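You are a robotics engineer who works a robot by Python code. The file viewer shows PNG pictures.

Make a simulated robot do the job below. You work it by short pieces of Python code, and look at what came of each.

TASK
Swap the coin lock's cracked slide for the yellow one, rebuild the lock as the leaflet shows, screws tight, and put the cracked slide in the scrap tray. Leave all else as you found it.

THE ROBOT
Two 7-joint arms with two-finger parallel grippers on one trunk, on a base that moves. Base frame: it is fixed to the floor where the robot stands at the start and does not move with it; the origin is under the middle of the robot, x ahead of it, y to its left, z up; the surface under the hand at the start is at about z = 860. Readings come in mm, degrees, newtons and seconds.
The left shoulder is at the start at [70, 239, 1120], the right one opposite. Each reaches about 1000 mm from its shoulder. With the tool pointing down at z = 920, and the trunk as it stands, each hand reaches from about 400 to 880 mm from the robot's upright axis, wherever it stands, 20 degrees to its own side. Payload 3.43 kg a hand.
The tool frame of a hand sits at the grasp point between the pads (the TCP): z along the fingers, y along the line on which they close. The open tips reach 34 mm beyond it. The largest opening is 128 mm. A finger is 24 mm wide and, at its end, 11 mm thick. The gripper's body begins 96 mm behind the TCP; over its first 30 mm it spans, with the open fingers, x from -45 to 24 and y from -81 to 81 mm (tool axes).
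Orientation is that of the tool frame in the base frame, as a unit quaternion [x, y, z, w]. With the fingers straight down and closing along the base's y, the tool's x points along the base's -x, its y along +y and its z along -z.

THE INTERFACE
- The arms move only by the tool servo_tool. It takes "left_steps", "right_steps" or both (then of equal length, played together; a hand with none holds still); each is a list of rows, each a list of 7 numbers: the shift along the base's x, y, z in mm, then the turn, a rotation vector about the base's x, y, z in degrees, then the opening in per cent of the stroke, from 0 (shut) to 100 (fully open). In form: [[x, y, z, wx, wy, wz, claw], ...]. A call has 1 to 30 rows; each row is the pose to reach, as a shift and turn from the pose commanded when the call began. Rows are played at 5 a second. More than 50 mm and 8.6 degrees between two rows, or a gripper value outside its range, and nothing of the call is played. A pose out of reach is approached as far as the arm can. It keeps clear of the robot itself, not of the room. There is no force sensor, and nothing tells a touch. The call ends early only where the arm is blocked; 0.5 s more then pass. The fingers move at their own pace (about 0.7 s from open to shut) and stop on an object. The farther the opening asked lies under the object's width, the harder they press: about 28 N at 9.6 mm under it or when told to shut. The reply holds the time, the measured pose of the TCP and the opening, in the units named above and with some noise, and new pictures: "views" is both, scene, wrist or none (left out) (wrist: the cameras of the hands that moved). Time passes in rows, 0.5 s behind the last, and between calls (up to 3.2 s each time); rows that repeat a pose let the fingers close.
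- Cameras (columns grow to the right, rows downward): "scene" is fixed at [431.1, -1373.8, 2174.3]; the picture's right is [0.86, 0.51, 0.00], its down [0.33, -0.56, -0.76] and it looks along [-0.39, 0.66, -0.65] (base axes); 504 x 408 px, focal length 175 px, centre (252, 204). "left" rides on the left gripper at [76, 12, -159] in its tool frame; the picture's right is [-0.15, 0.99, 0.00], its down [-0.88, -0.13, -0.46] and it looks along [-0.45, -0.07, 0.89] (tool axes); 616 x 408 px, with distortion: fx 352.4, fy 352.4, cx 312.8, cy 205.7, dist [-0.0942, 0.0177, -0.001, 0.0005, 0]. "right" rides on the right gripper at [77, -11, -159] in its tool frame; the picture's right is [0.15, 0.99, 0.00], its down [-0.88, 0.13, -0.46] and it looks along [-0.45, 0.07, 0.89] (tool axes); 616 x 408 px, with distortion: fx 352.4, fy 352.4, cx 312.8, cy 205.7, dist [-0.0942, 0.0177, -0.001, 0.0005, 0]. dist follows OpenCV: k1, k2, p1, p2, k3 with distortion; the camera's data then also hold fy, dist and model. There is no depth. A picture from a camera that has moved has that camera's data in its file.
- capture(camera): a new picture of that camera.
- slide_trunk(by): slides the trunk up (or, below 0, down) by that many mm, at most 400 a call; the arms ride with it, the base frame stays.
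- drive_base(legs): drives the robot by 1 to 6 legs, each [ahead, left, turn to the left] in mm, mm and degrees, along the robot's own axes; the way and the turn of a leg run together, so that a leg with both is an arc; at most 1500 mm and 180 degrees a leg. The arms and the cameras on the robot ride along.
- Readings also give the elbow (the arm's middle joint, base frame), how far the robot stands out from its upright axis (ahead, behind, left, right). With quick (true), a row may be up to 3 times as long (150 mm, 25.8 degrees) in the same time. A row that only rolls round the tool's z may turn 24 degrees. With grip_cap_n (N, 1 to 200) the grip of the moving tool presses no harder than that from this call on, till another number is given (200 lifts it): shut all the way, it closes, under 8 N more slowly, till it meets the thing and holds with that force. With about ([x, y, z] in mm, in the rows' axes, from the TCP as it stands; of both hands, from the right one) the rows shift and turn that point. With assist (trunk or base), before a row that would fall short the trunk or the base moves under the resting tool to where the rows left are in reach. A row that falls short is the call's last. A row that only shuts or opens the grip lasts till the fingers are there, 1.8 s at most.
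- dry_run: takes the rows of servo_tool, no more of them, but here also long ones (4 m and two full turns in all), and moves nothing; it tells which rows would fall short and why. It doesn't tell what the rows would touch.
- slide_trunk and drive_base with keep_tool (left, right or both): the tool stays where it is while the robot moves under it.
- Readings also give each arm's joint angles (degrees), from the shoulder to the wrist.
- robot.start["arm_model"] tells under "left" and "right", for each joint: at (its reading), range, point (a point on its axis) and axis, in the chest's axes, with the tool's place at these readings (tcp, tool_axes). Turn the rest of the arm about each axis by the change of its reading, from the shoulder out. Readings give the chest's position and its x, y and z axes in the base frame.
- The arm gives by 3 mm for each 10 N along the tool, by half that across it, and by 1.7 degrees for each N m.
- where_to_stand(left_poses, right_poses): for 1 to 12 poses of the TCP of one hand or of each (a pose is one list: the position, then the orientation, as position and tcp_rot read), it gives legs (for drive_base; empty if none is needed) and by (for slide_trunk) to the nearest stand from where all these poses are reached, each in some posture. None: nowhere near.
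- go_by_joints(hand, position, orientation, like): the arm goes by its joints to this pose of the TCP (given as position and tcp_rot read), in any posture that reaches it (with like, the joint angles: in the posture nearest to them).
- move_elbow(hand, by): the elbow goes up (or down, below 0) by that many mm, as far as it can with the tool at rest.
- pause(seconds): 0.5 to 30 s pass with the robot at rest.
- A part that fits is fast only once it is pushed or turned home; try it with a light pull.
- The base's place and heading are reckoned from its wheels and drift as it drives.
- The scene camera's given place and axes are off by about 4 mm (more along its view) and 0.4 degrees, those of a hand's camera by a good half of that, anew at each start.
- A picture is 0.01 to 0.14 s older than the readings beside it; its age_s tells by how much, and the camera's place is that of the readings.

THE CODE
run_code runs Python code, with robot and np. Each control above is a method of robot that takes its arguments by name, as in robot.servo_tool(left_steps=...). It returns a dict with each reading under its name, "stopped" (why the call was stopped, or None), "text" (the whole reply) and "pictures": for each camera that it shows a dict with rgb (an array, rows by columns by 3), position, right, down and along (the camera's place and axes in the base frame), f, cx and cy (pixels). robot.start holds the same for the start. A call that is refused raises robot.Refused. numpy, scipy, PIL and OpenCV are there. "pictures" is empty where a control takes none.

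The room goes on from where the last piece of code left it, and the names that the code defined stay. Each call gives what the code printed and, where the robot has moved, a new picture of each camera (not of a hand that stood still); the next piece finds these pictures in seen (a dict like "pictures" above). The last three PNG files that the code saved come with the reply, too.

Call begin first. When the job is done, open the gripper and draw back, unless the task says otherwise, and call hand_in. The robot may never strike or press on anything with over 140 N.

Request:
begin()

```text
The code runs in /workdir/runs/start0.
time_s: 0.0
left_position: [535.4, 446.3, 1127.0]
left_tcp_rot: [0.001, 1.0, 0.001, 0.0]
left_width: 127.6
left_joint angles: [-22.7, 131.4, 26.9, 96.8, 127.2, -83.9, 22.8]
left_elbow: [207.7, 552.0, 1380.1]
right_position: [504.3, -135.0, 1116.5]
right_tcp_rot: [0.0, 1.0, -0.001, 0.0]
right_width: 128.0
right_joint angles: [102.6, 31.6, -67.8, 109.5, -69.0, 112.7, -95.7]
right_elbow: [437.7, -438.8, 1218.9]
trunk travel left (down, up): [-600.0, 340.0]
robot x, y, heading: [-3.8, 0.9, -0.1]
stands out: [587.0, 299.0, 638.0, 515.0]
chest position: [3.9, 1.1, 1119.4]
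chest axes: [[1.0, 0.0, -0.0037], [0.0, 1.0, -0.0009], [0.0037, 0.0009, 1.0]]
at 0 s; pictures: scene, right, left
```

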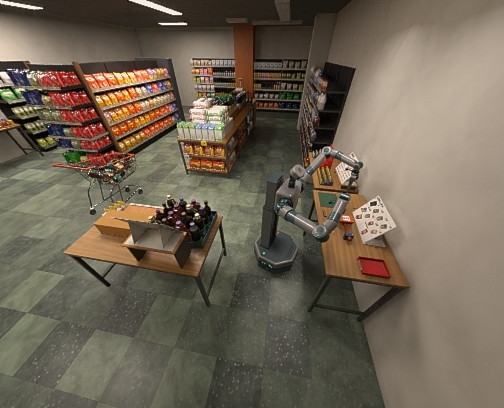

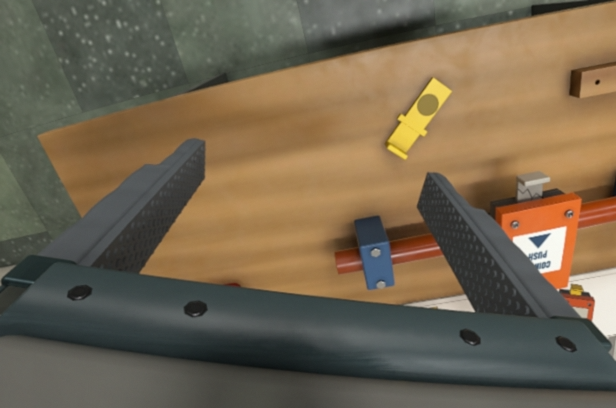

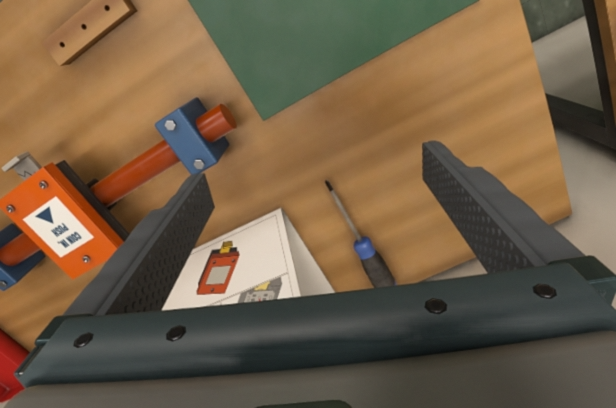

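```python
import numpy as np, cv2, json
from PIL import Image
print(robot.start.keys())
for k,v in robot.start.items():
    if k not in('pictures',): print(k, v)
for k,p in robot.start['pictures'].items():
    print(k,{a:b for a,b in p.items() if a!='rgb'})
im=Image.fromarray(robot.start['pictures']['scene']['rgb']).crop((270,130,430,330)).resize((960,1200),Image.LANCZOS); im.save('a.png')
```

```text
dict_keys(['stopped', 'text', 'time_s', 'left_position', 'left_tcp_rot', 'left_width', 'left_joint angles', 'left_elbow', 'right_position', 'right_tcp_rot', 'right_width', 'right_joint angles', 'right_elbow', 'trunk travel left (down, up)', 'robot x, y, heading', 'stands out', 'chest position', 'chest axes', 'pictures', 'arm_model'])
stopped None
text time_s: 0.0
left_position: [535.4, 446.3, 1127.0]
left_tcp_rot: [0.001, 1.0, 0.001, 0.0]
left_width: 127.6
left_joint angles: [-22.7, 131.4, 26.9, 96.8, 127.2, -83.9, 22.8]
left_elbow: [207.7, 552.0, 1380.1]
right_position: [504.3, -135.0, 1116.5]
right_tcp_rot: [0.0, 1.0, -0.001, 0.0]
right_width: 128.0
right_joint angles: [102.6, 31.6, -67.8, 109.5, -69.0, 112.7, -95.7]
right_elbow: [437.7, -438.8, 1218.9]
trunk travel left (down, up): [-600.0, 340.0]
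robot x, y, heading: [-3.8, 0.9, -0.1]
stands out: [587.0, 299.0, 638.0, 515.0]
chest position: [3.9, 1.1, 1119.4]
chest axes: [[1.0, 0.0, -0.0037], [0.0, 1.0, -0.0009], [0.0037, 0.0009, 1.0]]
time_s 0.0
left_position [535.4, 446.3, 1127.0]
left_tcp_rot [0.001, 1.0, 0.001, 0.0]
left_width 127.6
left_joint angles [-22.7, 131.4, 26.9, 96.8, 127.2, -83.9, 22.8]
left_elbow [207.7, 552.0, 1380.1]
right_position [504.3, -135.0, 1116.5]
right_tcp_rot [0.0, 1.0, -0.001, 0.0]
right_width 128.0
right_joint angles [102.6, 31.6, -67.8, 109.5, -69.0, 112.7, -95.7]
right_elbow [437.7, -438.8, 1218.9]
trunk travel left (down, up) [-600.0, 340.0]
robot x, y, heading [-3.8, 0.9, -0.1]
stands out [587.0, 299.0, 638.0, 515.0]
chest position [3.9, 1.1, 1119.4]
chest axes [[1.0, 0.0, -0.0037], [0.0, 1.0, -0.0009], [0.0037, 0.0009, 1.0]]
arm_model {'left': {'at': [-22.68, 131.42, 26.91, 96.81, 127.19, -83.93, 22.84], 'range': [[-66.0, 170.0], [-23.0, 147.0], [-147.0, 147.0], [2.0, 144.0], [-164.0, 164.0], [-115.0, 115.0], [-172.0, 172.0]], 'point': [[65.9, 162.3, 0.7], [65.9, 238.5, 0.8], [98.4, 334.8, 79.5], [205.3, 549.7, 262.1], [316.0, 531.3, 271.1], [525.9, 442.9, 248.3], [526.3, 442.9, 193.3]], 'axis': [[0.0, -1.0, -0.0009], [0.9241, 0.0003, -0.3821], [-0.2528, -0.7494, -0.612], [0.1628, 0.5906, -0.7904], [-0.917, 0.3861, 0.0997], [-0.3884, -0.9215, -0.0038], [-0.0071, -0.0011, 1.0]], 'slides': [False, False, False, False, False, False, False], 'tcp': [527.5, 443.1, 12.3], 'tool_axes': [[-1.0, 0.0003, -0.0071], [0.0003, 1.0, 0.0011], [0.0071, 0.0011, -1.0]]}, 'right': {'at': [102.58, 31.59, -67.76, 109.5, -68.97, 112.69, -95.72], 'range': [[-66.0, 170.0], [-23.0, 147.0], [-147.0, 147.0], [2.0, 144.0], [-164.0, 164.0], [-115.0, 115.0], [-172.0, 172.0]], 'point': [[65.9, -164.3, 0.5], [65.9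, -240.4, 0.4], [172.6, -307.8, 24.6], [434.4, -439.2, 96.6], [473.9, -347.9, 149.2], [494.4, -137.9, 237.8], [494.7, -137.8, 182.8]], 'axis': [[0.0, -1.0, -0.0009], [0.2214, 0.0009, -0.9752], [0.8307, -0.524, 0.1881], [-0.3983, -0.3232, 0.8584], [0.0895, 0.9177, 0.3871], [-0.995, 0.0996, -0.0061], [0.0063, 0.0009, -1.0]], 'slides': [False, False, False, False, False, False, False], 'tcp': [495.8, -137.6, 1.8], 'tool_axes': [[-1.0, 0.0001, -0.0063], [0.0001, 1.0, 0.0009], [0.0063, 0.0009, -1.0]]}}
scene {'position': array([  431.1, -1373.8,  2174.3]), 'right': array([0.8611, 0.5084, 0.    ]), 'down': array([ 0.3295, -0.5581, -0.7616]), 'along': array([-0.3872,  0.6558, -0.6481]), 'f': 174.8, 'cx': 252.0, 'cy': 204.0, 'age_s': 0.031}
right {'position': array([ 427.5, -147.1, 1275.9]), 'right': array([-1.463e-01,  9.892e-01, -6.000e-04]), 'down': array([0.8809, 0.1307, 0.4548]), 'along': array([ 0.45  ,  0.066 , -0.8906]), 'f': 352.4, 'cx': 312.8, 'cy': 205.7, 'fy': 352.4, 'dist': array([-0.0942,  0.0177, -0.001 ,  0.0005,  0.    ]), 'model': 'radial', 'age_s': 0.036}
left {'position': array([ 459.9,  456.6, 1285.1]), 'right': array([ 1.460e-01,  9.893e-01, -9.000e-04]), 'down': array([ 0.8807, -0.1296,  0.4557]), 'along': array([ 0.4507, -0.0673, -0.8902]), 'f': 352.4, 'cx': 312.8, 'cy': 205.7, 'fy': 352.4, 'dist': array([-0.0942,  0.0177, -0.001 ,  0.0005,  0.    ]), 'model': 'radial', 'age_s': 0.054}
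at 0 s; pictures: a.png
```

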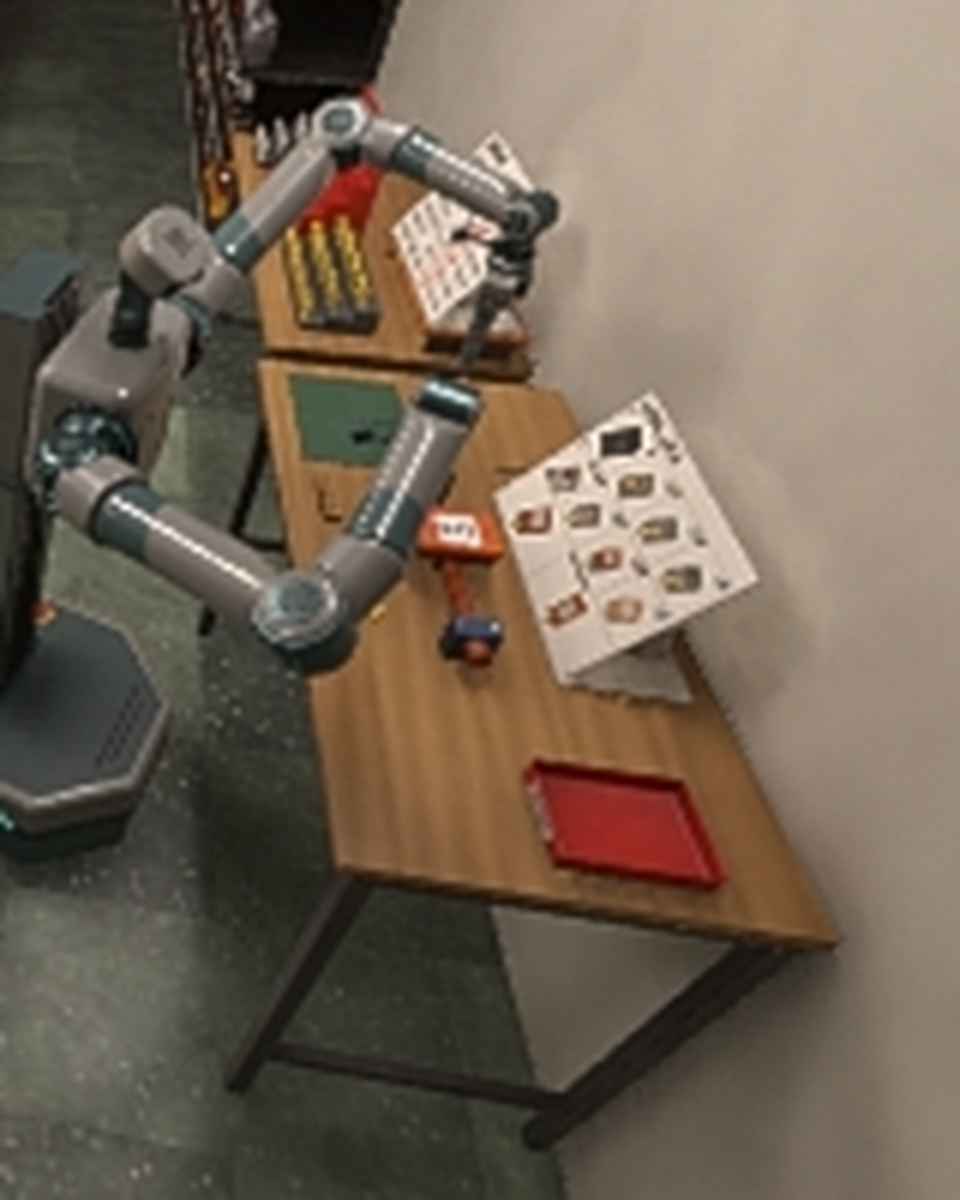

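```python
from scipy.spatial.transform import Rotation as R, Slerp
S={'last':robot.start}
def K(p): return np.array([[p['f'],0,p['cx']],[0,p.get('fy',p['f']),p['cy']],[0,0,1.]])
def Dd(p): return np.array(p.get('dist',np.zeros(5)),float)
def Rc(p):
    M=np.array([p['right'],p['down'],p['along']],float).T
    u,_,vt=np.linalg.svd(M); return u@vt
def ray(p,u,v):
    n=cv2.undistortPointsIter(np.array([[[u,v]]],float),K(p),Dd(p),None,None,(3,50,1e-9))[0,0]
    d=Rc(p)@np.array([n[0],n[1],1.]); return np.array(p['position'],float),d/np.linalg.norm(d)
def bp(p,u,v,z=860.):
    o,d=ray(p,u,v); return o+d*(z-o[2])/d[2]
def proj(p,X):
    X=np.atleast_2d(np.array(X,float)); c=(X-np.array(p['position']))@Rc(p)
    return cv2.projectPoints(c,np.zeros(3),np.zeros(3),K(p),Dd(p))[0][:,0]
def tri(obs):
    A=np.zeros((3,3));b=np.zeros(3);rs=[]
    for p,u,v in obs:
        o,d=ray(p,u,v);M=np.eye(3)-np.outer(d,d);A+=M;b+=M@o;rs.append((o,M))
    X=np.linalg.solve(A,b); return X,[round(float(np.linalg.norm(M@(X-o))),2) for o,M in rs]
np.set_printoptions(precision=2,suppress=True,linewidth=160)
P0=robot.start['pictures']
pr,pl,ps=P0['right'],P0['left'],P0['scene']
for n,p,u,v,z in [('yellow',pr,420,118,865),('yel a',pr,441,83,865),('yel b',pr,397,152,865),('tabcornerR',pr,39,135,860),('tab edge',pr,616,5,860),('lock R',pr,540,240,930),('lock L',pl,57,222,930),('driver tip',pl,327,181,865),('driver h',pl,375,270,875),('mat c',pl,264,121,860),('block',pl,90,30,880),('block',pr,598,82,880),('tab c L',pl,570,216,860),('leaf c',pl,281,208,870),('barL',pl,230,115,890),('barR',pr,337,262,890)]:
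    print(n,bp(p,u,v,z))
print(tri([(pr,515,223),(pl,11,209)]),tri([(pr,569,213),(pl,43,185)]))
for n,u,v,z in [('tray',270+625/6,130+822/6,870),('leaf bl',270+565/6,130+683/6,865),('leaf br',270+497/6,130+495/6,865),('tab',270+340/6,130+865/6,860),('tab',270+838/6,130+938/6,860),('tab',270+262/6,130+360/6,860),('tab',270+560/6,130+392/6,860)]:
    print(n,bp(ps,u,v,z))
```

```text
yellow [502.18  -8.94 865.  ]
yel a [459.48   4.18 865.  ]
yel b [547.14 -25.62 865.  ]
tabcornerR [ 589.23 -475.64  860.  ]
tab edge [343.28 178.   860.  ]
lock R [608.28 157.07 930.  ]
lock L [616.56 116.68 930.  ]
driver tip [639.77 448.24 865.  ]
driver h [784.46 499.6  875.  ]
mat c [552.22 382.68 860.  ]
block [419.25 218.74 880.  ]
block [424.43 179.4  880.  ]
tab c L [746.16 789.91 860.  ]
leaf c [667.31 382.9  870.  ]
barL [533.11 351.32 890.  ]
barR [701.74 -73.92 890.  ]
(array([579.11,  94.83, 957.34]), [1.55, 1.55]) (array([557.76, 150.29, 958.4 ]), [1.15, 1.15])
tray [ 902.44 -228.67  870.  ]
leaf bl [814.28 -11.56 865.  ]
leaf br [671.06 388.06 865.  ]
tab [ 586.67 -479.57  860.  ]
tab [1142.18 -262.22  860.  ]
tab [185.31 595.88 860.  ]
tab [743.2 795.3 860. ]
at 0 s; pictures: none, as the robot has not moved
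```

```python
R0=R.from_quat([0,1,0,0])
def ori(yaw=0,pitch=0,roll=0):
    # yaw about base z; pitch>0 swings the fingers forward (away), roll about tool z
    return R.from_euler('z',yaw,degrees=True)*R.from_euler('y',-pitch,degrees=True)*R0*R.from_euler('z',roll,degrees=True)
CMD={h:[np.array(robot.start[h+'_position'],float),R0,100.] for h in('left','right')}
def meas(h,r=None):
    r=r or S['last']; return np.array(r[h+'_position'],float),R.from_quat(r[h+'_tcp_rot']),r[h+'_width']
def rows_for(h,wps,step=40,astep=7.5):
    p0,r0,g0=CMD[h]; rows=[]; pp,rp,gp=p0,r0,g0
    for p,r,g in wps:
        p=pp if p is None else np.array(p,float); r=rp if r is None else r; g=gp if g is None else g
        n=int(max(1,np.ceil(np.linalg.norm(p-pp)/step-1e-9),np.ceil(np.degrees((r*rp.inv()).magnitude())/astep-1e-9)))
        dv=(r*rp.inv()).as_rotvec()
        for i in range(1,n+1):
            t=i/n; rows.append((pp+(p-pp)*t,R.from_rotvec(dv*t)*rp,g))
        pp,rp,gp=p,r,g
    return rows
def enc(h,rows):
    p0,r0,_=CMD[h]
    return [[*map(float,p-p0),*map(float,np.degrees((r*r0.inv()).as_rotvec())),float(g)] for p,r,g in rows]
def play(h,rows,views='none',verbose=True,**kw):
    r=None
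    i=0
    while i<len(rows):
        ch=rows[i:i+30]
        # keep turn from call start under 170 deg
        for j,(p,rr,g) in enumerate(ch):
            if j>0 and np.degrees((rr*CMD[h][1].inv()).magnitude())>170: ch=ch[:j];break
        i+=len(ch)
        r=robot.servo_tool(**{h+'_steps':enc(h,ch)},views=(views if i>=len(rows) else 'none'),**kw)
        S['last']=r; CMD[h]=list(ch[-1])
        if r['stopped']:
            print('STOPPED',r['stopped']); print(r['text']); 
            p,q,w=meas(h); CMD[h]=[p,q,ch[-1][2]]; S['stop']=True
            raise RuntimeError('stopped')
    if verbose: rep(h)
    return r
def rep(h):
    p,q,w=meas(h); print(h,'t',S['last']['time_s'],'pos',p,'err',p-CMD[h][0],'rerr',np.degrees((q*CMD[h][1].inv()).as_rotvec()),'w',w,'J',S['last'][h+'_joint angles'])
def go(h,p=None,r=None,g=None,step=40,astep=7.5,**kw):
    return play(h,rows_for(h,[(p,r,g)],step,astep),**kw)
def path(h,wps,step=40,astep=7.5,**kw):
    return play(h,rows_for(h,wps,step,astep),**kw)
def dry(h,wps):
    rows=rows_for(h,wps,150,25)
    r=robot.dry_run(**{h+'_steps':enc(h,rows[:30])}); print(r['text']); return r
PICS={}
def cap(c,name=None):
    r=robot.capture(camera=c); p=r['pictures'][c]
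    if c!='scene' and c+'_position' in r: p['tcp']=meas(c,r); S['last']=r
    if name: PICS[name]=p
    return p
def show(p,fn='a.png',box=None,s=2,rot=False,marks=None,grid=0):
    im=p['rgb'] if isinstance(p,dict) else p
    H,W=im.shape[:2]
    x0,y0,x1,y1=box or (0,0,W,H)
    x0=max(0,int(x0));y0=max(0,int(y0));x1=min(W,int(x1));y1=min(H,int(y1))
    o=cv2.resize(np.ascontiguousarray(im[y0:y1,x0:x1]),None,fx=s,fy=s,interpolation=cv2.INTER_CUBIC)
    f=lambda u,v:(int(round((u-x0+.5)*s-.5)),int(round((v-y0+.5)*s-.5)))
    if marks is not None:
        for u,v in marks: cv2.drawMarker(o,f(u,v),(0,255,0),cv2.MARKER_CROSS,11,1)
    if grid:
        for u in range((x0//grid+1)*grid,x1,grid):
            x=f(u,0)[0]; cv2.line(o,(x,0),(x,8),(0,255,255),1); cv2.putText(o,str(u),(x-12,20),0,0.4,(0,255,255),1)
        for v in range((y0//grid+1)*grid,y1,grid):
            y=f(0,v)[1]; cv2.line(o,(0,y),(8,y),(0,255,255),1); cv2.putText(o,str(v),(10,y+4),0,0.4,(0,255,255),1)
    if rot: o=o[::-1,::-1]
    Image.fromarray(np.ascontiguousarray(o)).save(fn)
YAW=20.6
dry('right',[((520,90,1200),ori(YAW,55),100)])
```

```text
every row is in reach
at 0 s; pictures: scene
```

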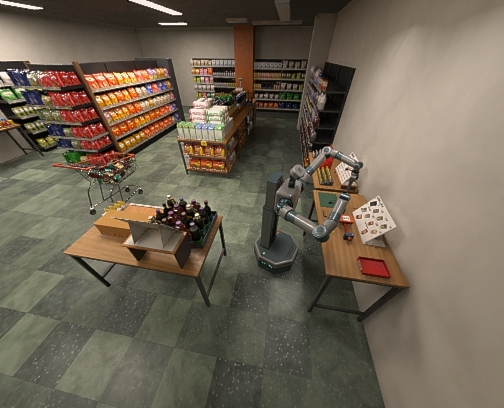

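```python
go('right',(540,100,1220),ori(YAW,50))
p=cap('right','leaf1'); print({a:b for a,b in p.items() if a!='rgb'})
show(p,'a.png',s=2,rot=True)
```

```text
right t 2.9 pos [ 540.3   99.  1221.8] err [ 0.3 -1.   1.8] rerr [ 0.01 -0.05  0.13] w 128.0 J [119.9, 11.8, -78.1, 114.2, -105.9, 88.8, -94.9]
{'position': array([ 383.1,   28.4, 1265.9]), 'right': array([-0.43,  0.89, -0.11]), 'down': array([0.16, 0.2 , 0.97]), 'along': array([ 0.89,  0.4 , -0.23]), 'f': 352.4, 'cx': 312.8, 'cy': 205.7, 'fy': 352.4, 'dist': array([-0.09,  0.02, -0.  ,  0.  ,  0.  ]), 'model': 'radial', 'age_s': 0.05}
at 3 s; pictures: scene, right, a.png
```

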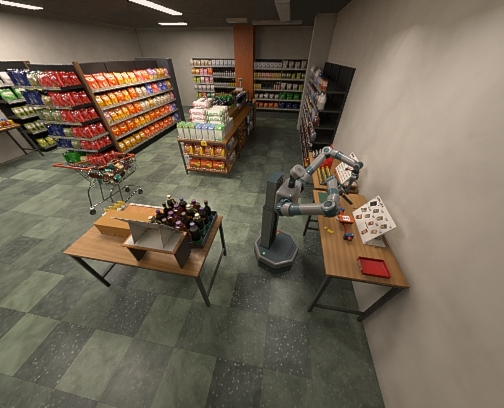

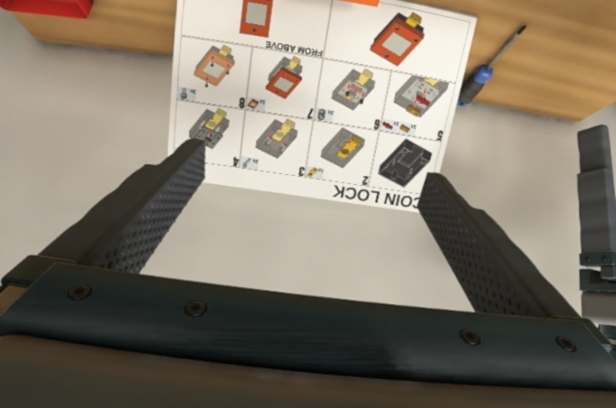

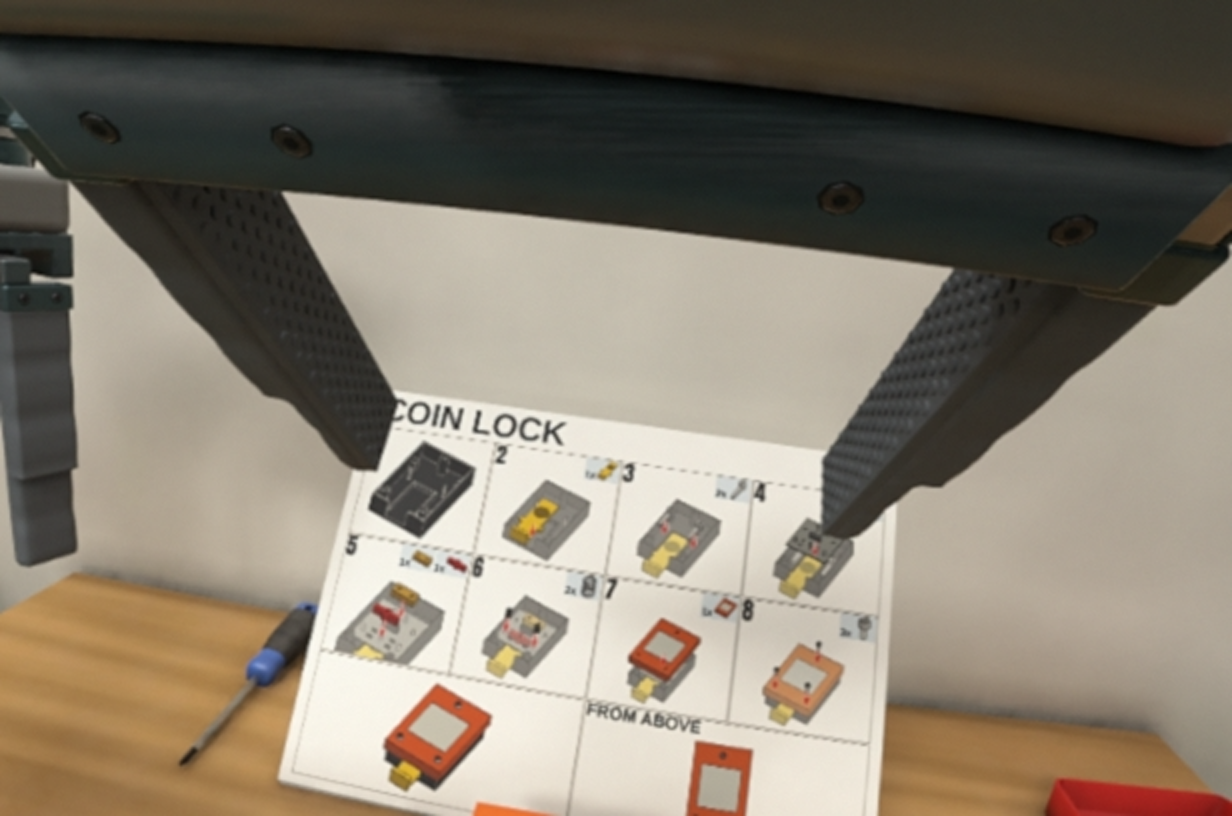

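```python
p=PICS['leaf1']
TL,e=tri([(p,418,212),(ps,270+652/6,130+392/6)]);print(TL,e)
BL,e=tri([(p,476,17),(pl,281,208)]);print(BL,e)
print(tri([(p,476,17),(ps,270+497/6,130+495/6)]))
print(bp(ps,270+757/6,130+578/6,TL[2]), bp(ps,270+565/6,130+683/6,BL[2]))
```

```text
[ 806.45  409.2  1133.72] [5.33, 5.33]
[669.77 381.97 864.19] [0.41, 0.41]
(array([669.4 , 381.92, 867.06]), [2.23, 2.23])
[ 940.8    27.53 1133.72] [814.52 -10.71 864.19]
at 3 s; pictures: none, as the robot has not moved
```

```python
LO=np.array([670,382,865.]); LU=np.array([144.7,-392.7,0]);LU/=np.linalg.norm(LU)
E1=np.array([-LU[1],LU[0],0]); 
lean=np.radians(27)
LV=E1*np.sin(lean)+np.array([0,0,np.cos(lean)]); LN=np.cross(LU,LV); print(LU,LV,LN)
def leafpose(u,v,d):
    return LO+LU*u+LV*v+LN*d
def rect(p,O,U,V,u0,u1,v0,v1,s=5,interp=cv2.INTER_CUBIC):
    us=np.arange(u0,u1,1/s); vs=np.arange(v1,v0,-1/s)
    uu,vv=np.meshgrid(us,vs); X=O+uu[...,None]*U+vv[...,None]*V
    c=(X.reshape(-1,3)-p['position'])@Rc(p); x=c[:,0]/c[:,2]; y=c[:,1]/c[:,2]
    k1,k2,p1,p2,k3=Dd(p); r2=x*x+y*y; f=1+k1*r2+k2*r2*r2
    xd=x*f+2*p1*x*y+p2*(r2+2*x*x); yd=y*f+p1*(r2+2*y*y)+2*p2*x*y
    mx=(p['f']*xd+p['cx']).reshape(uu.shape).astype(np.float32); my=(p.get('fy',p['f'])*yd+p['cy']).reshape(uu.shape).astype(np.float32)
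    return cv2.remap(p['rgb'],mx,my,interp)
go('right',leafpose(210,260,110),ori(YAW,63))
p=cap('right','leaf2')
Image.fromarray(rect(p,LO,LU,LV,-20,440,-10,320,3)).save('a.png')
Image.fromarray(rect(PICS['leaf1'],LO,LU,LV,-20,440,-10,320,3)).save('b.png')
```

```text
[ 0.35 -0.94  0.  ] [0.43 0.16 0.89] [-0.84 -0.31  0.45]
right t 5.1 pos [ 760.5  190.7 1146.9] err [-0.9  -1.18  0.3 ] rerr [-0.2   0.14 -0.04] w 128.0 J [106.1, 0.8, -90.7, 82.7, -133.3, 65.6, -105.4]
at 5 s; pictures: scene, right, a.png, b.png
```

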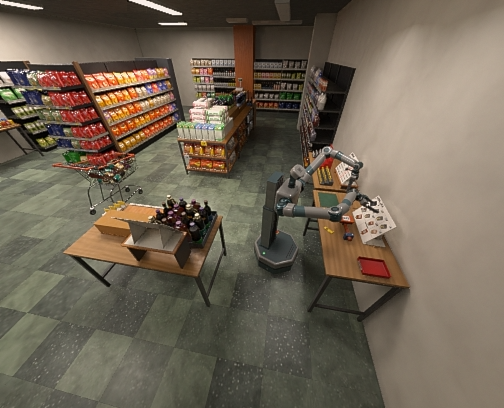

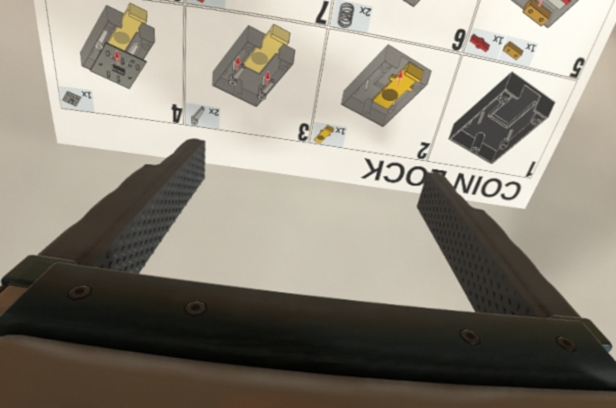

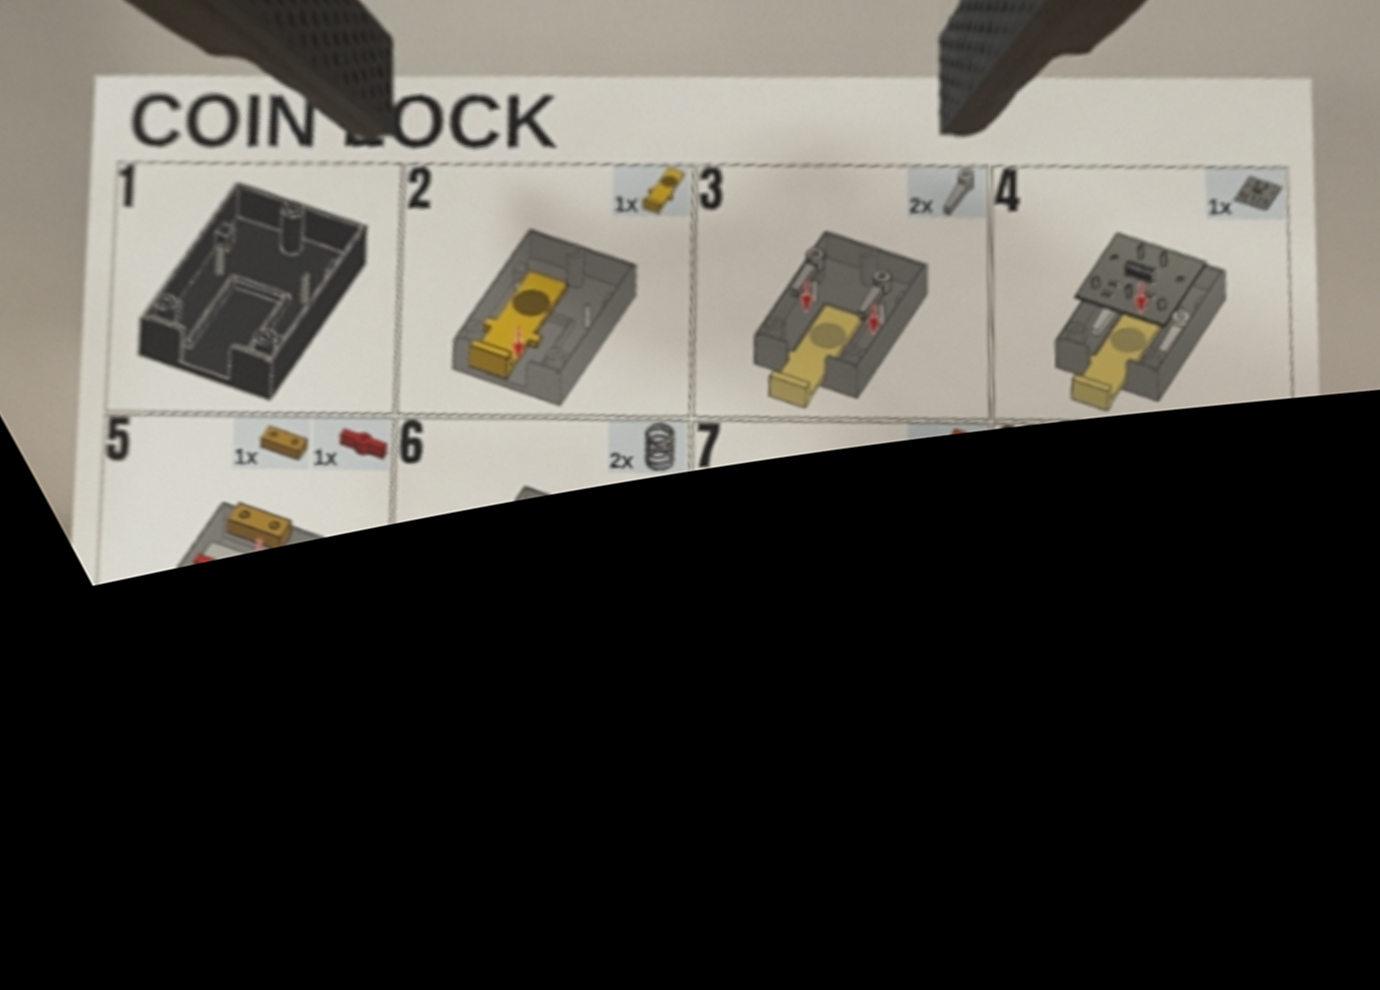

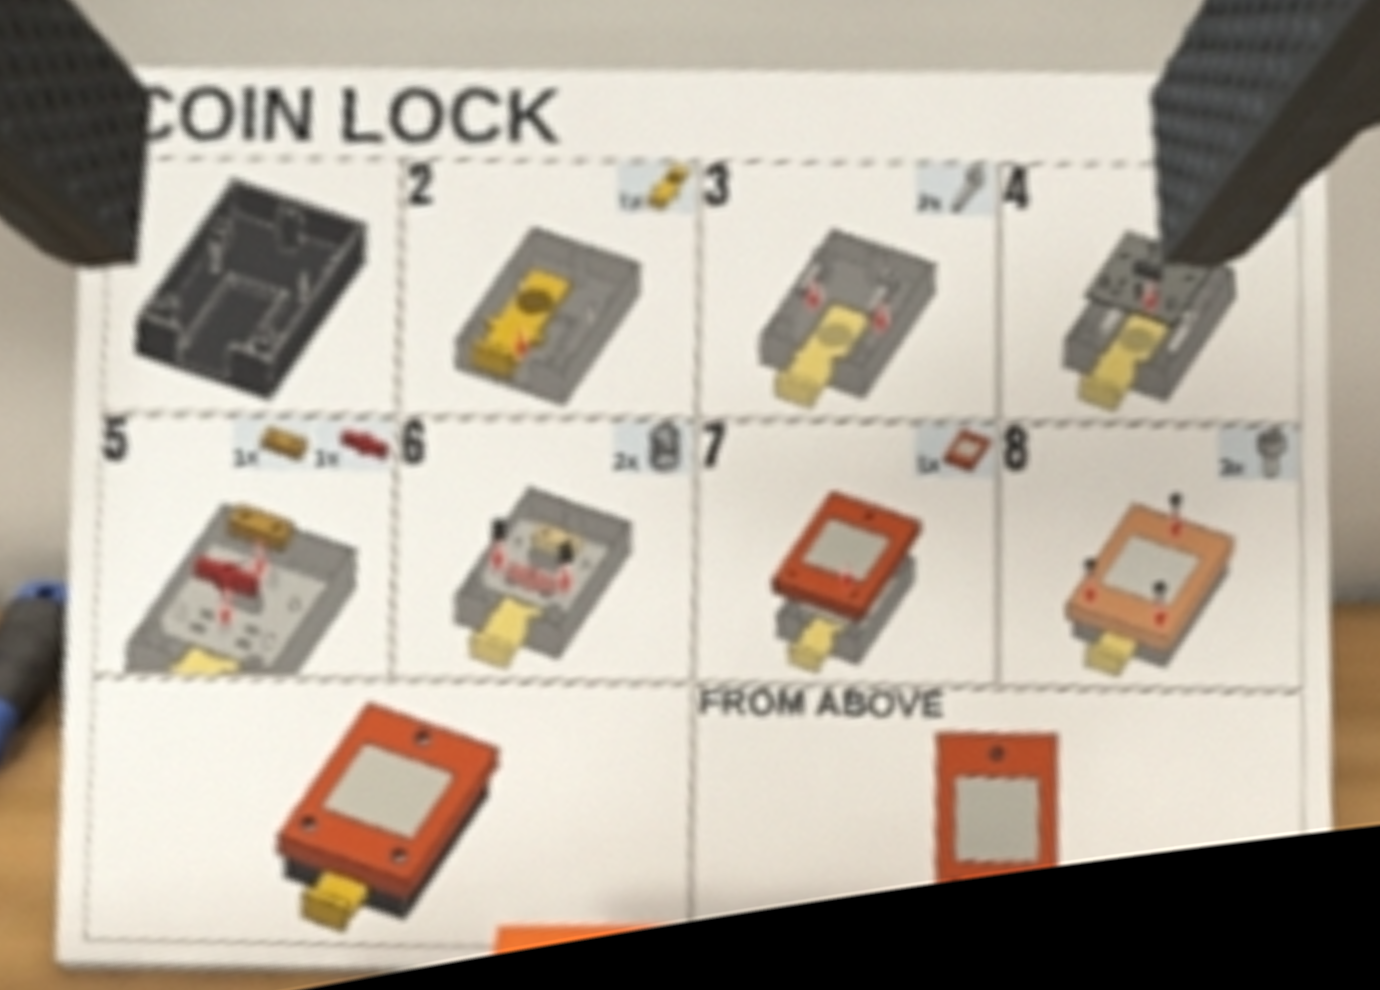

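```python
lean=np.radians(30)
LV=E1*np.sin(lean)+np.array([0,0,np.cos(lean)]); LN=np.cross(LU,LV)
def avgcap(c,n=3,name=None):
    ps_=[cap(c) for i in range(n)]
    p=dict(ps_[-1]); p['rgb']=np.mean([q['rgb'].astype(float) for q in ps_],0).round().astype(np.uint8)
    p['position']=np.mean([q['position'] for q in ps_],0)
    for k in('right','down','along'): p[k]=np.mean([q[k] for q in ps_],0)
    if 'tcp' in p: p['tcp']=(np.mean([q['tcp'][0] for q in ps_],0),R.concatenate([q['tcp'][1] for q in ps_]).mean(),np.mean([q['tcp'][2] for q in ps_]))
    if name: PICS[name]=p
    return p
go('right',leafpose(110,245,65),ori(YAW,55))
p=avgcap('right',3,'leaf3')
Image.fromarray(rect(p,LO,LU,LV,5,215,175,275,7)).save('a.png')
go('right',leafpose(310,245,65),ori(YAW,55))
p=avgcap('right',3,'leaf4')
Image.fromarray(rect(p,LO,LU,LV,205,415,175,275,7)).save('b.png')
```

```text
right t 6.3 pos [ 769.5  300.3 1112. ] err [-0.66 -1.38  2.32] rerr [-0.23  0.27 -0.04] w 128.0 J [104.5, -17.1, -90.3, 55.8, -123.0, 63.0, -116.9]
right t 8.7 pos [ 837.2  113.  1111.9] err [-2.11 -1.01  2.22] rerr [-0.09  0.03  0.01] w 128.0 J [102.6, 6.1, -90.0, 72.2, -122.1, 58.9, -123.2]
at 9 s; pictures: scene, right, a.png, b.png
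```

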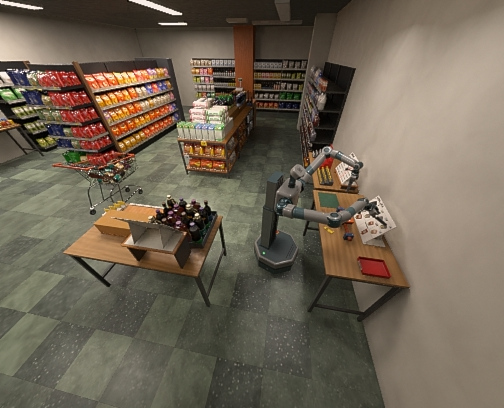

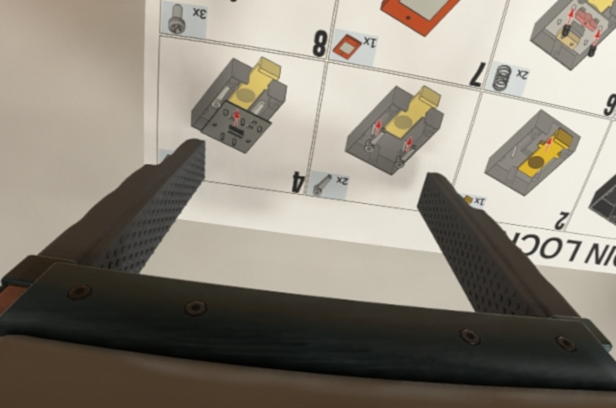

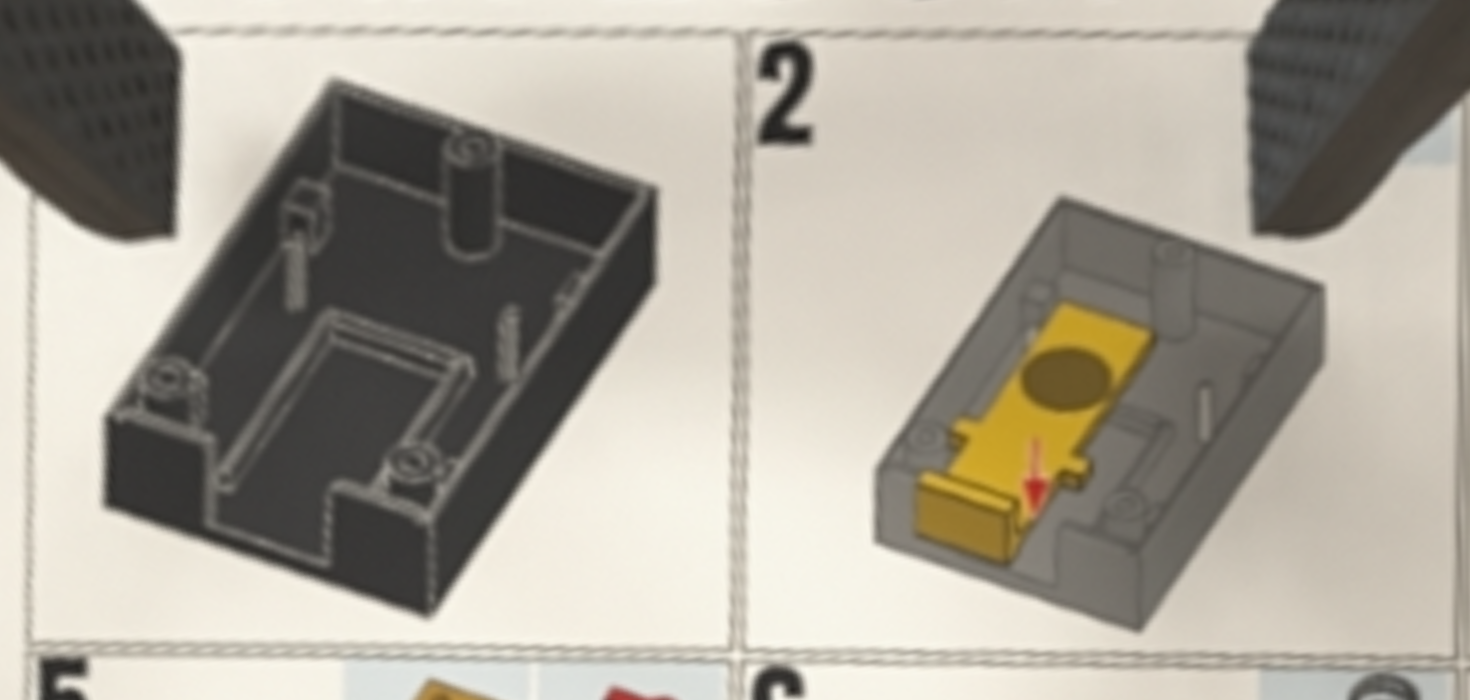

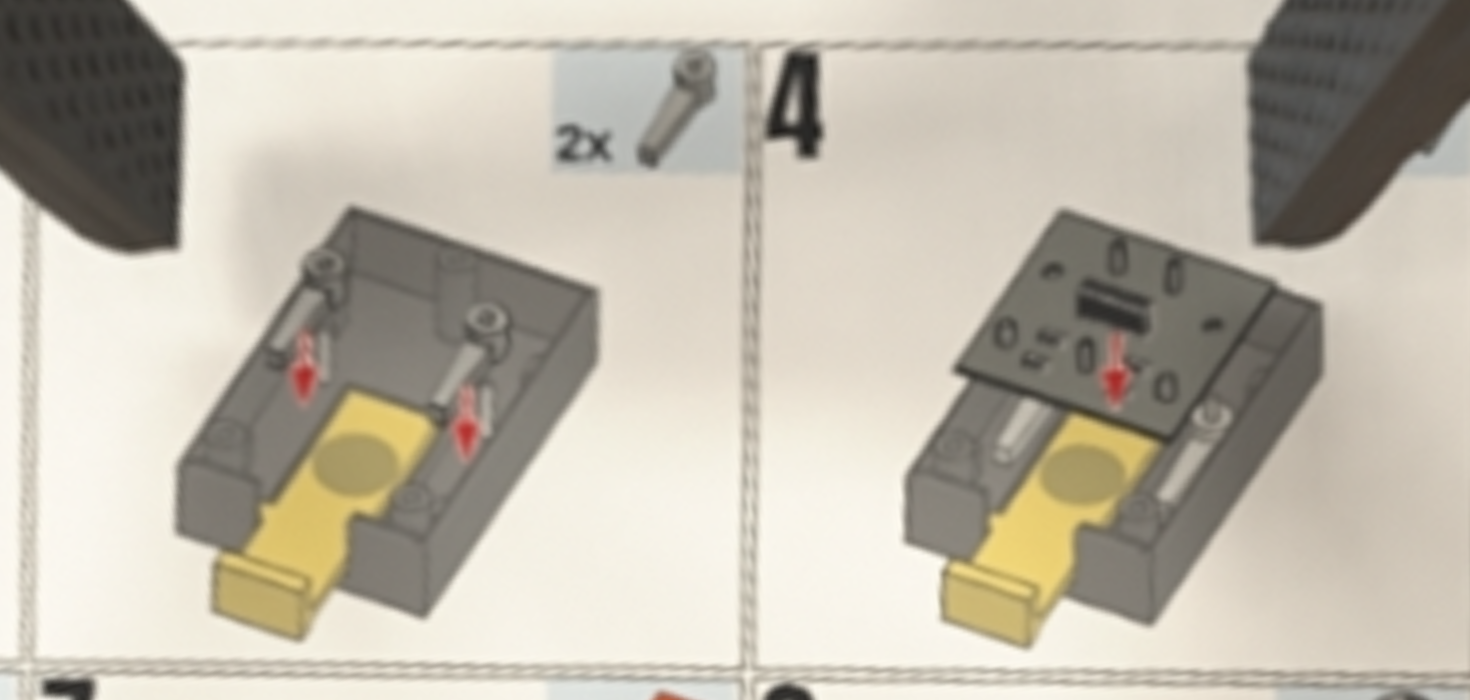

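```python
go('right',leafpose(310,160,65),ori(YAW,55))
p=avgcap('right',3,'leaf5')
Image.fromarray(rect(p,LO,LU,LV,205,415,90,190,7)).save('a.png')
go('right',leafpose(110,160,65),ori(YAW,55))
p=avgcap('right',3,'leaf6')
Image.fromarray(rect(p,LO,LU,LV,5,215,90,190,7)).save('b.png')
```

```text
right t 10.4 pos [ 797.3   98.  1038.2] err [-2.13 -1.32  2.14] rerr [-0.2   0.11 -0.03] w 128.0 J [98.1, 10.8, -93.2, 86.0, -131.8, 60.8, -111.4]
right t 12.2 pos [ 729.6  285.5 1038.8] err [-0.68 -1.48  2.74] rerr [-0.2   0.11 -0.03] w 128.0 J [98.5, -12.3, -92.2, 72.0, -133.3, 67.9, -104.9]
at 12 s; pictures: scene, right, a.png, b.png
```

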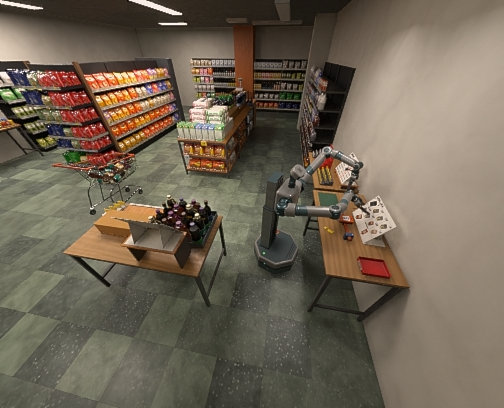

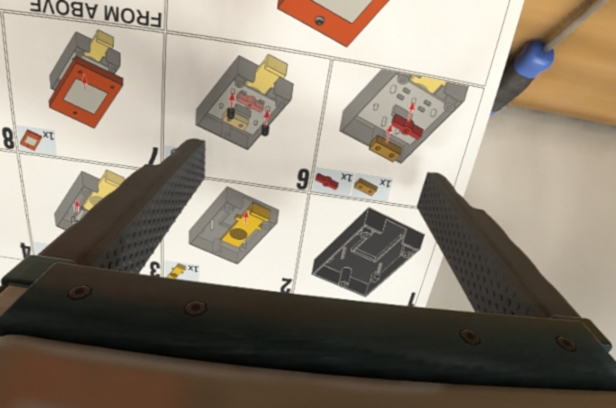

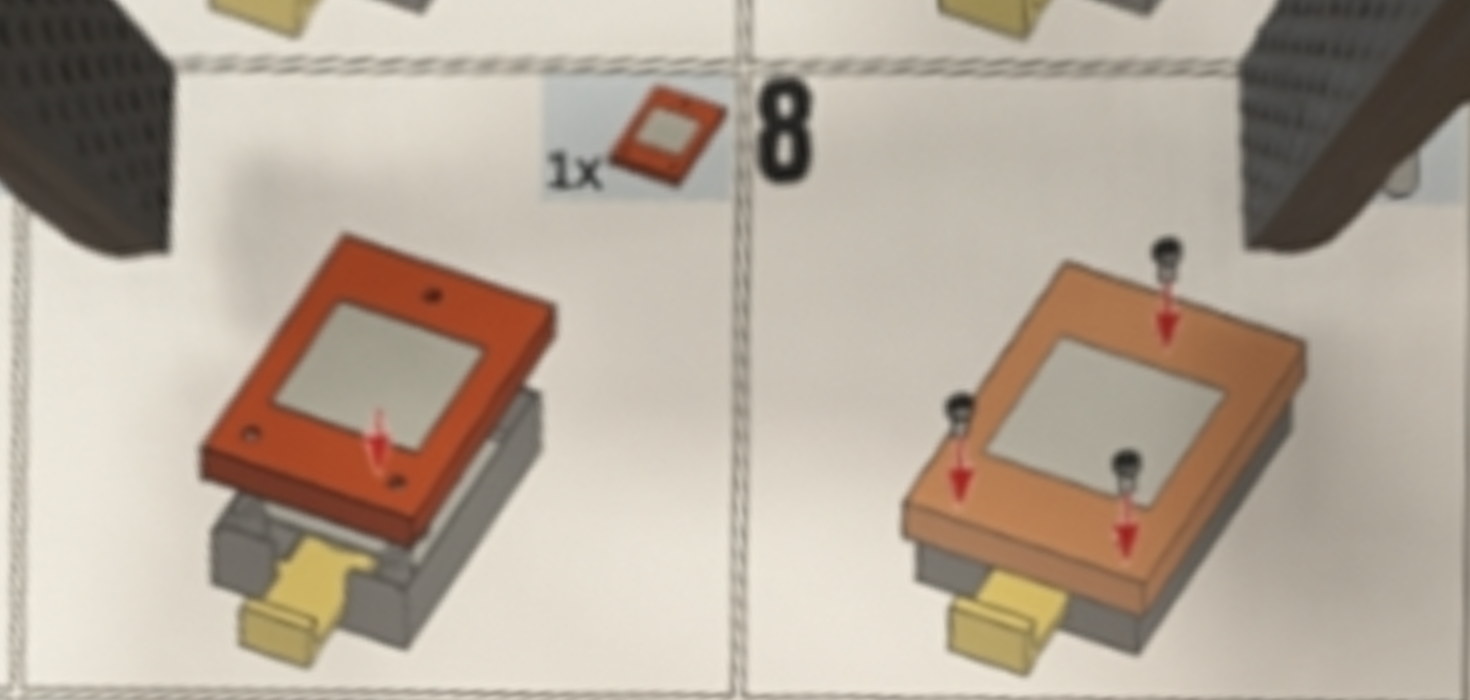

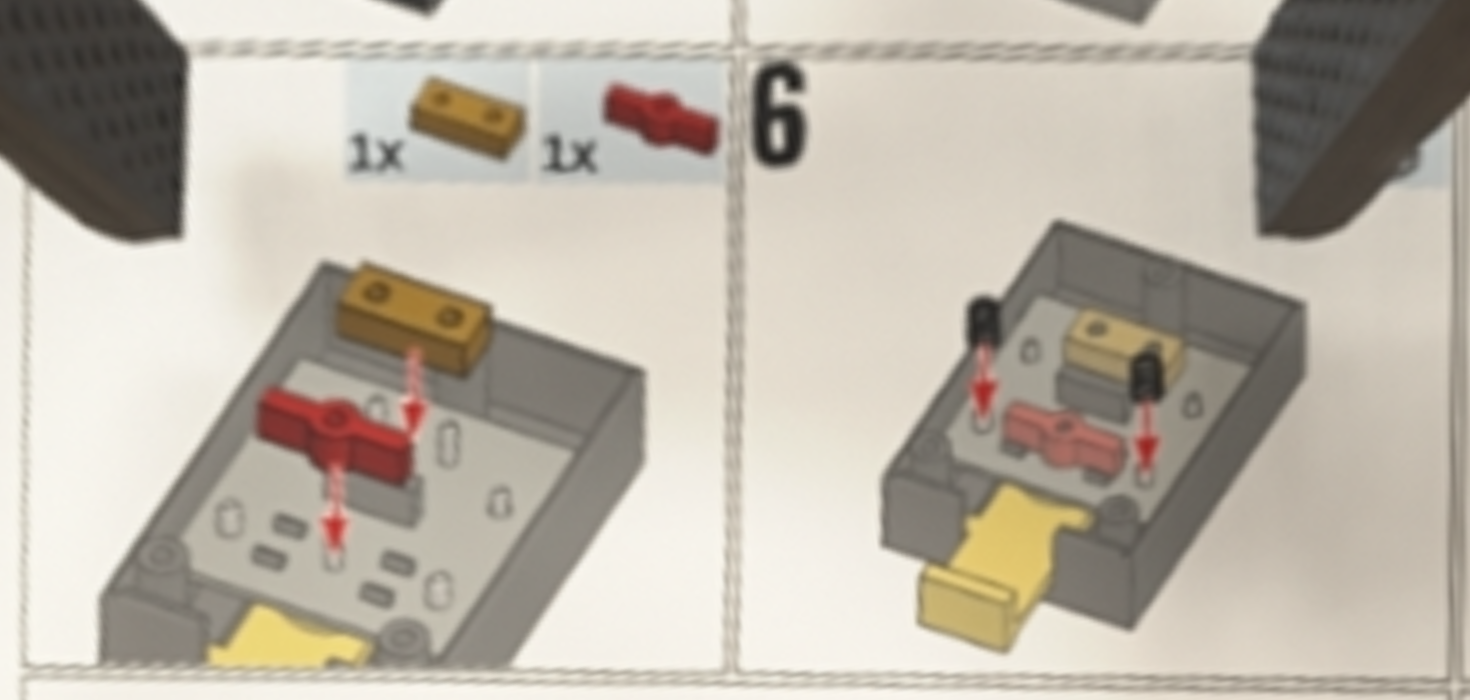

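```python
E2=np.array([-E1[1],E1[0],0]); EZ=np.array([0,0,1.])
YAW=np.degrees(np.arctan2(E1[1],E1[0])); print(YAW)
path('right',[((620,200,1090),ori(YAW,40),100),((590,135,1040),ori(YAW,0),100)])
p=avgcap('right',3,'lock1')
show(p,'a.png',s=2,rot=True)
```

```text
20.22756391203804
right t 14.7 pos [ 588.3  133.3 1040.7] err [-1.7 -1.7  0.7] rerr [ 0.25 -0.07  0.05] w 128.0 J [101.8, -2.6, -81.5, 74.2, -80.8, 100.4, -121.7]
at 15 s; pictures: scene, right, a.png
```

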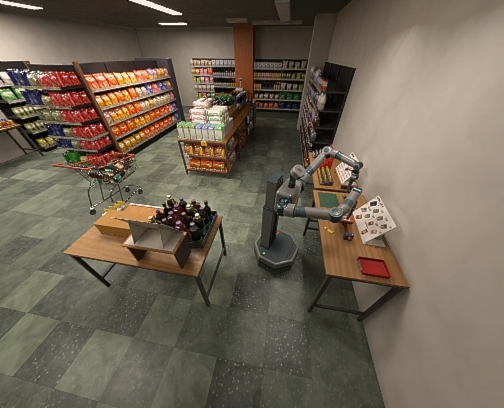

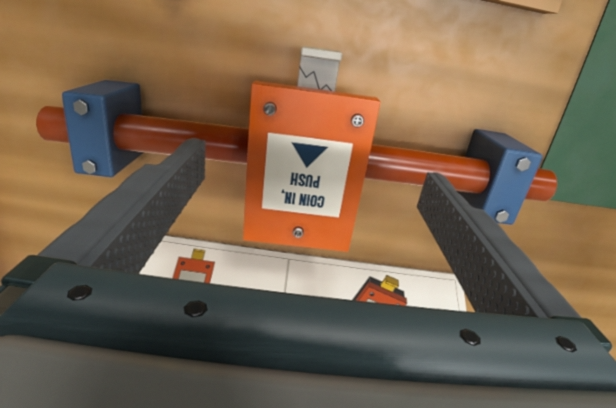

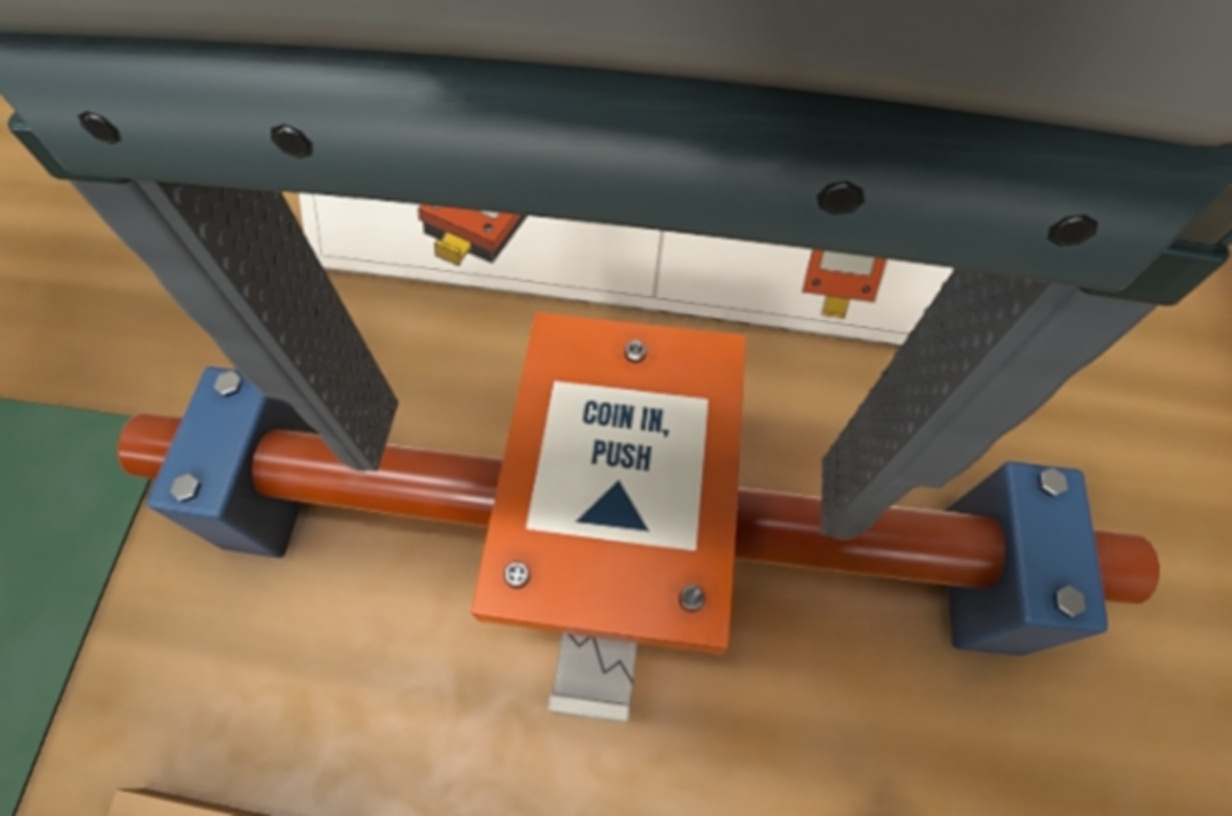

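```python
LC=np.array([592,138,958.])
CAL={'right':[PICS['lock1']],'left':[]}
def calview(h,dz,yaw,pitch=0,off=(0,0),side=0):
    r=ori(YAW+yaw,pitch)*R.from_euler('x',side,degrees=True)
    # lock centre lies on the tool axis at dz, shifted by off (tool x,y)
    pos=LC-r.apply([off[0],off[1],dz])
    go(h,pos,r)
    p=avgcap(h,4); CAL[h].append(p); return p
calview('right',55,0,0,(10,0))
calview('right',55,-45,0,(10,0))
calview('right',70,-90,0,(0,0))
calview('right',70,-135,0,(0,0))
calview('right',140,-100,0,(-10,20))
calview('right',75,-40,-25,(0,0))
def mosaic(ps_,fn,cols=2,s=1):
    ims=[q['rgb'] if isinstance(q,dict) else q for q in ps_]
    while len(ims)%cols: ims.append(np.zeros_like(ims[0]))
    o=np.vstack([np.hstack(ims[i:i+cols]) for i in range(0,len(ims),cols)])
    if s!=1:o=cv2.resize(o,None,fx=s,fy=s,interpolation=cv2.INTER_CUBIC)
    Image.fromarray(o).save(fn)
mosaic(CAL['right'][1:],'a.png')
```

```text
right t 15.5 pos [ 601.   139.5 1014.2] err [-0.38 -1.96  1.2 ] rerr [ 0.07  0.25 -0.08] w 128.0 J [99.7, -3.8, -83.0, 71.6, -82.6, 98.9, -123.6]
right t 17.4 pos [ 599.8  132.6 1015. ] err [-1.28 -1.21  2.  ] rerr [-0.11  0.02 -0.05] w 128.0 J [100.9, -2.7, -84.6, 73.0, -81.1, 97.7, -78.4]
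right t 19.1 pos [ 590.2  137.  1030.1] err [-1.8 -1.   2.1] rerr [-0.35  0.1   0.3 ] w 128.0 J [103.5, -3.1, -86.0, 73.4, -78.1, 97.0, -32.8]
right t 20.8 pos [ 590.4  137.  1030.5] err [-1.6 -1.   2.5] rerr [-0.35 -0.09 -0.14] w 128.0 J [105.2, -3.0, -88.7, 73.5, -75.8, 94.8, 12.1]
right t 22.3 pos [ 568.5  143.4 1100.2] err [-2.04 -0.89  2.2 ] rerr [-0.26  0.22  0.16] w 128.0 J [109.1, -4.4, -82.3, 71.4, -73.7, 101.7, -21.6]
right t 24.6 pos [ 619.8  125.4 1027.1] err [-2.03 -1.88  1.13] rerr [0.03 0.19 0.08] w 128.0 J [97.4, -6.9, -79.6, 45.9, -66.2, 107.8, -100.5]
at 25 s; pictures: scene, right, a.png
```

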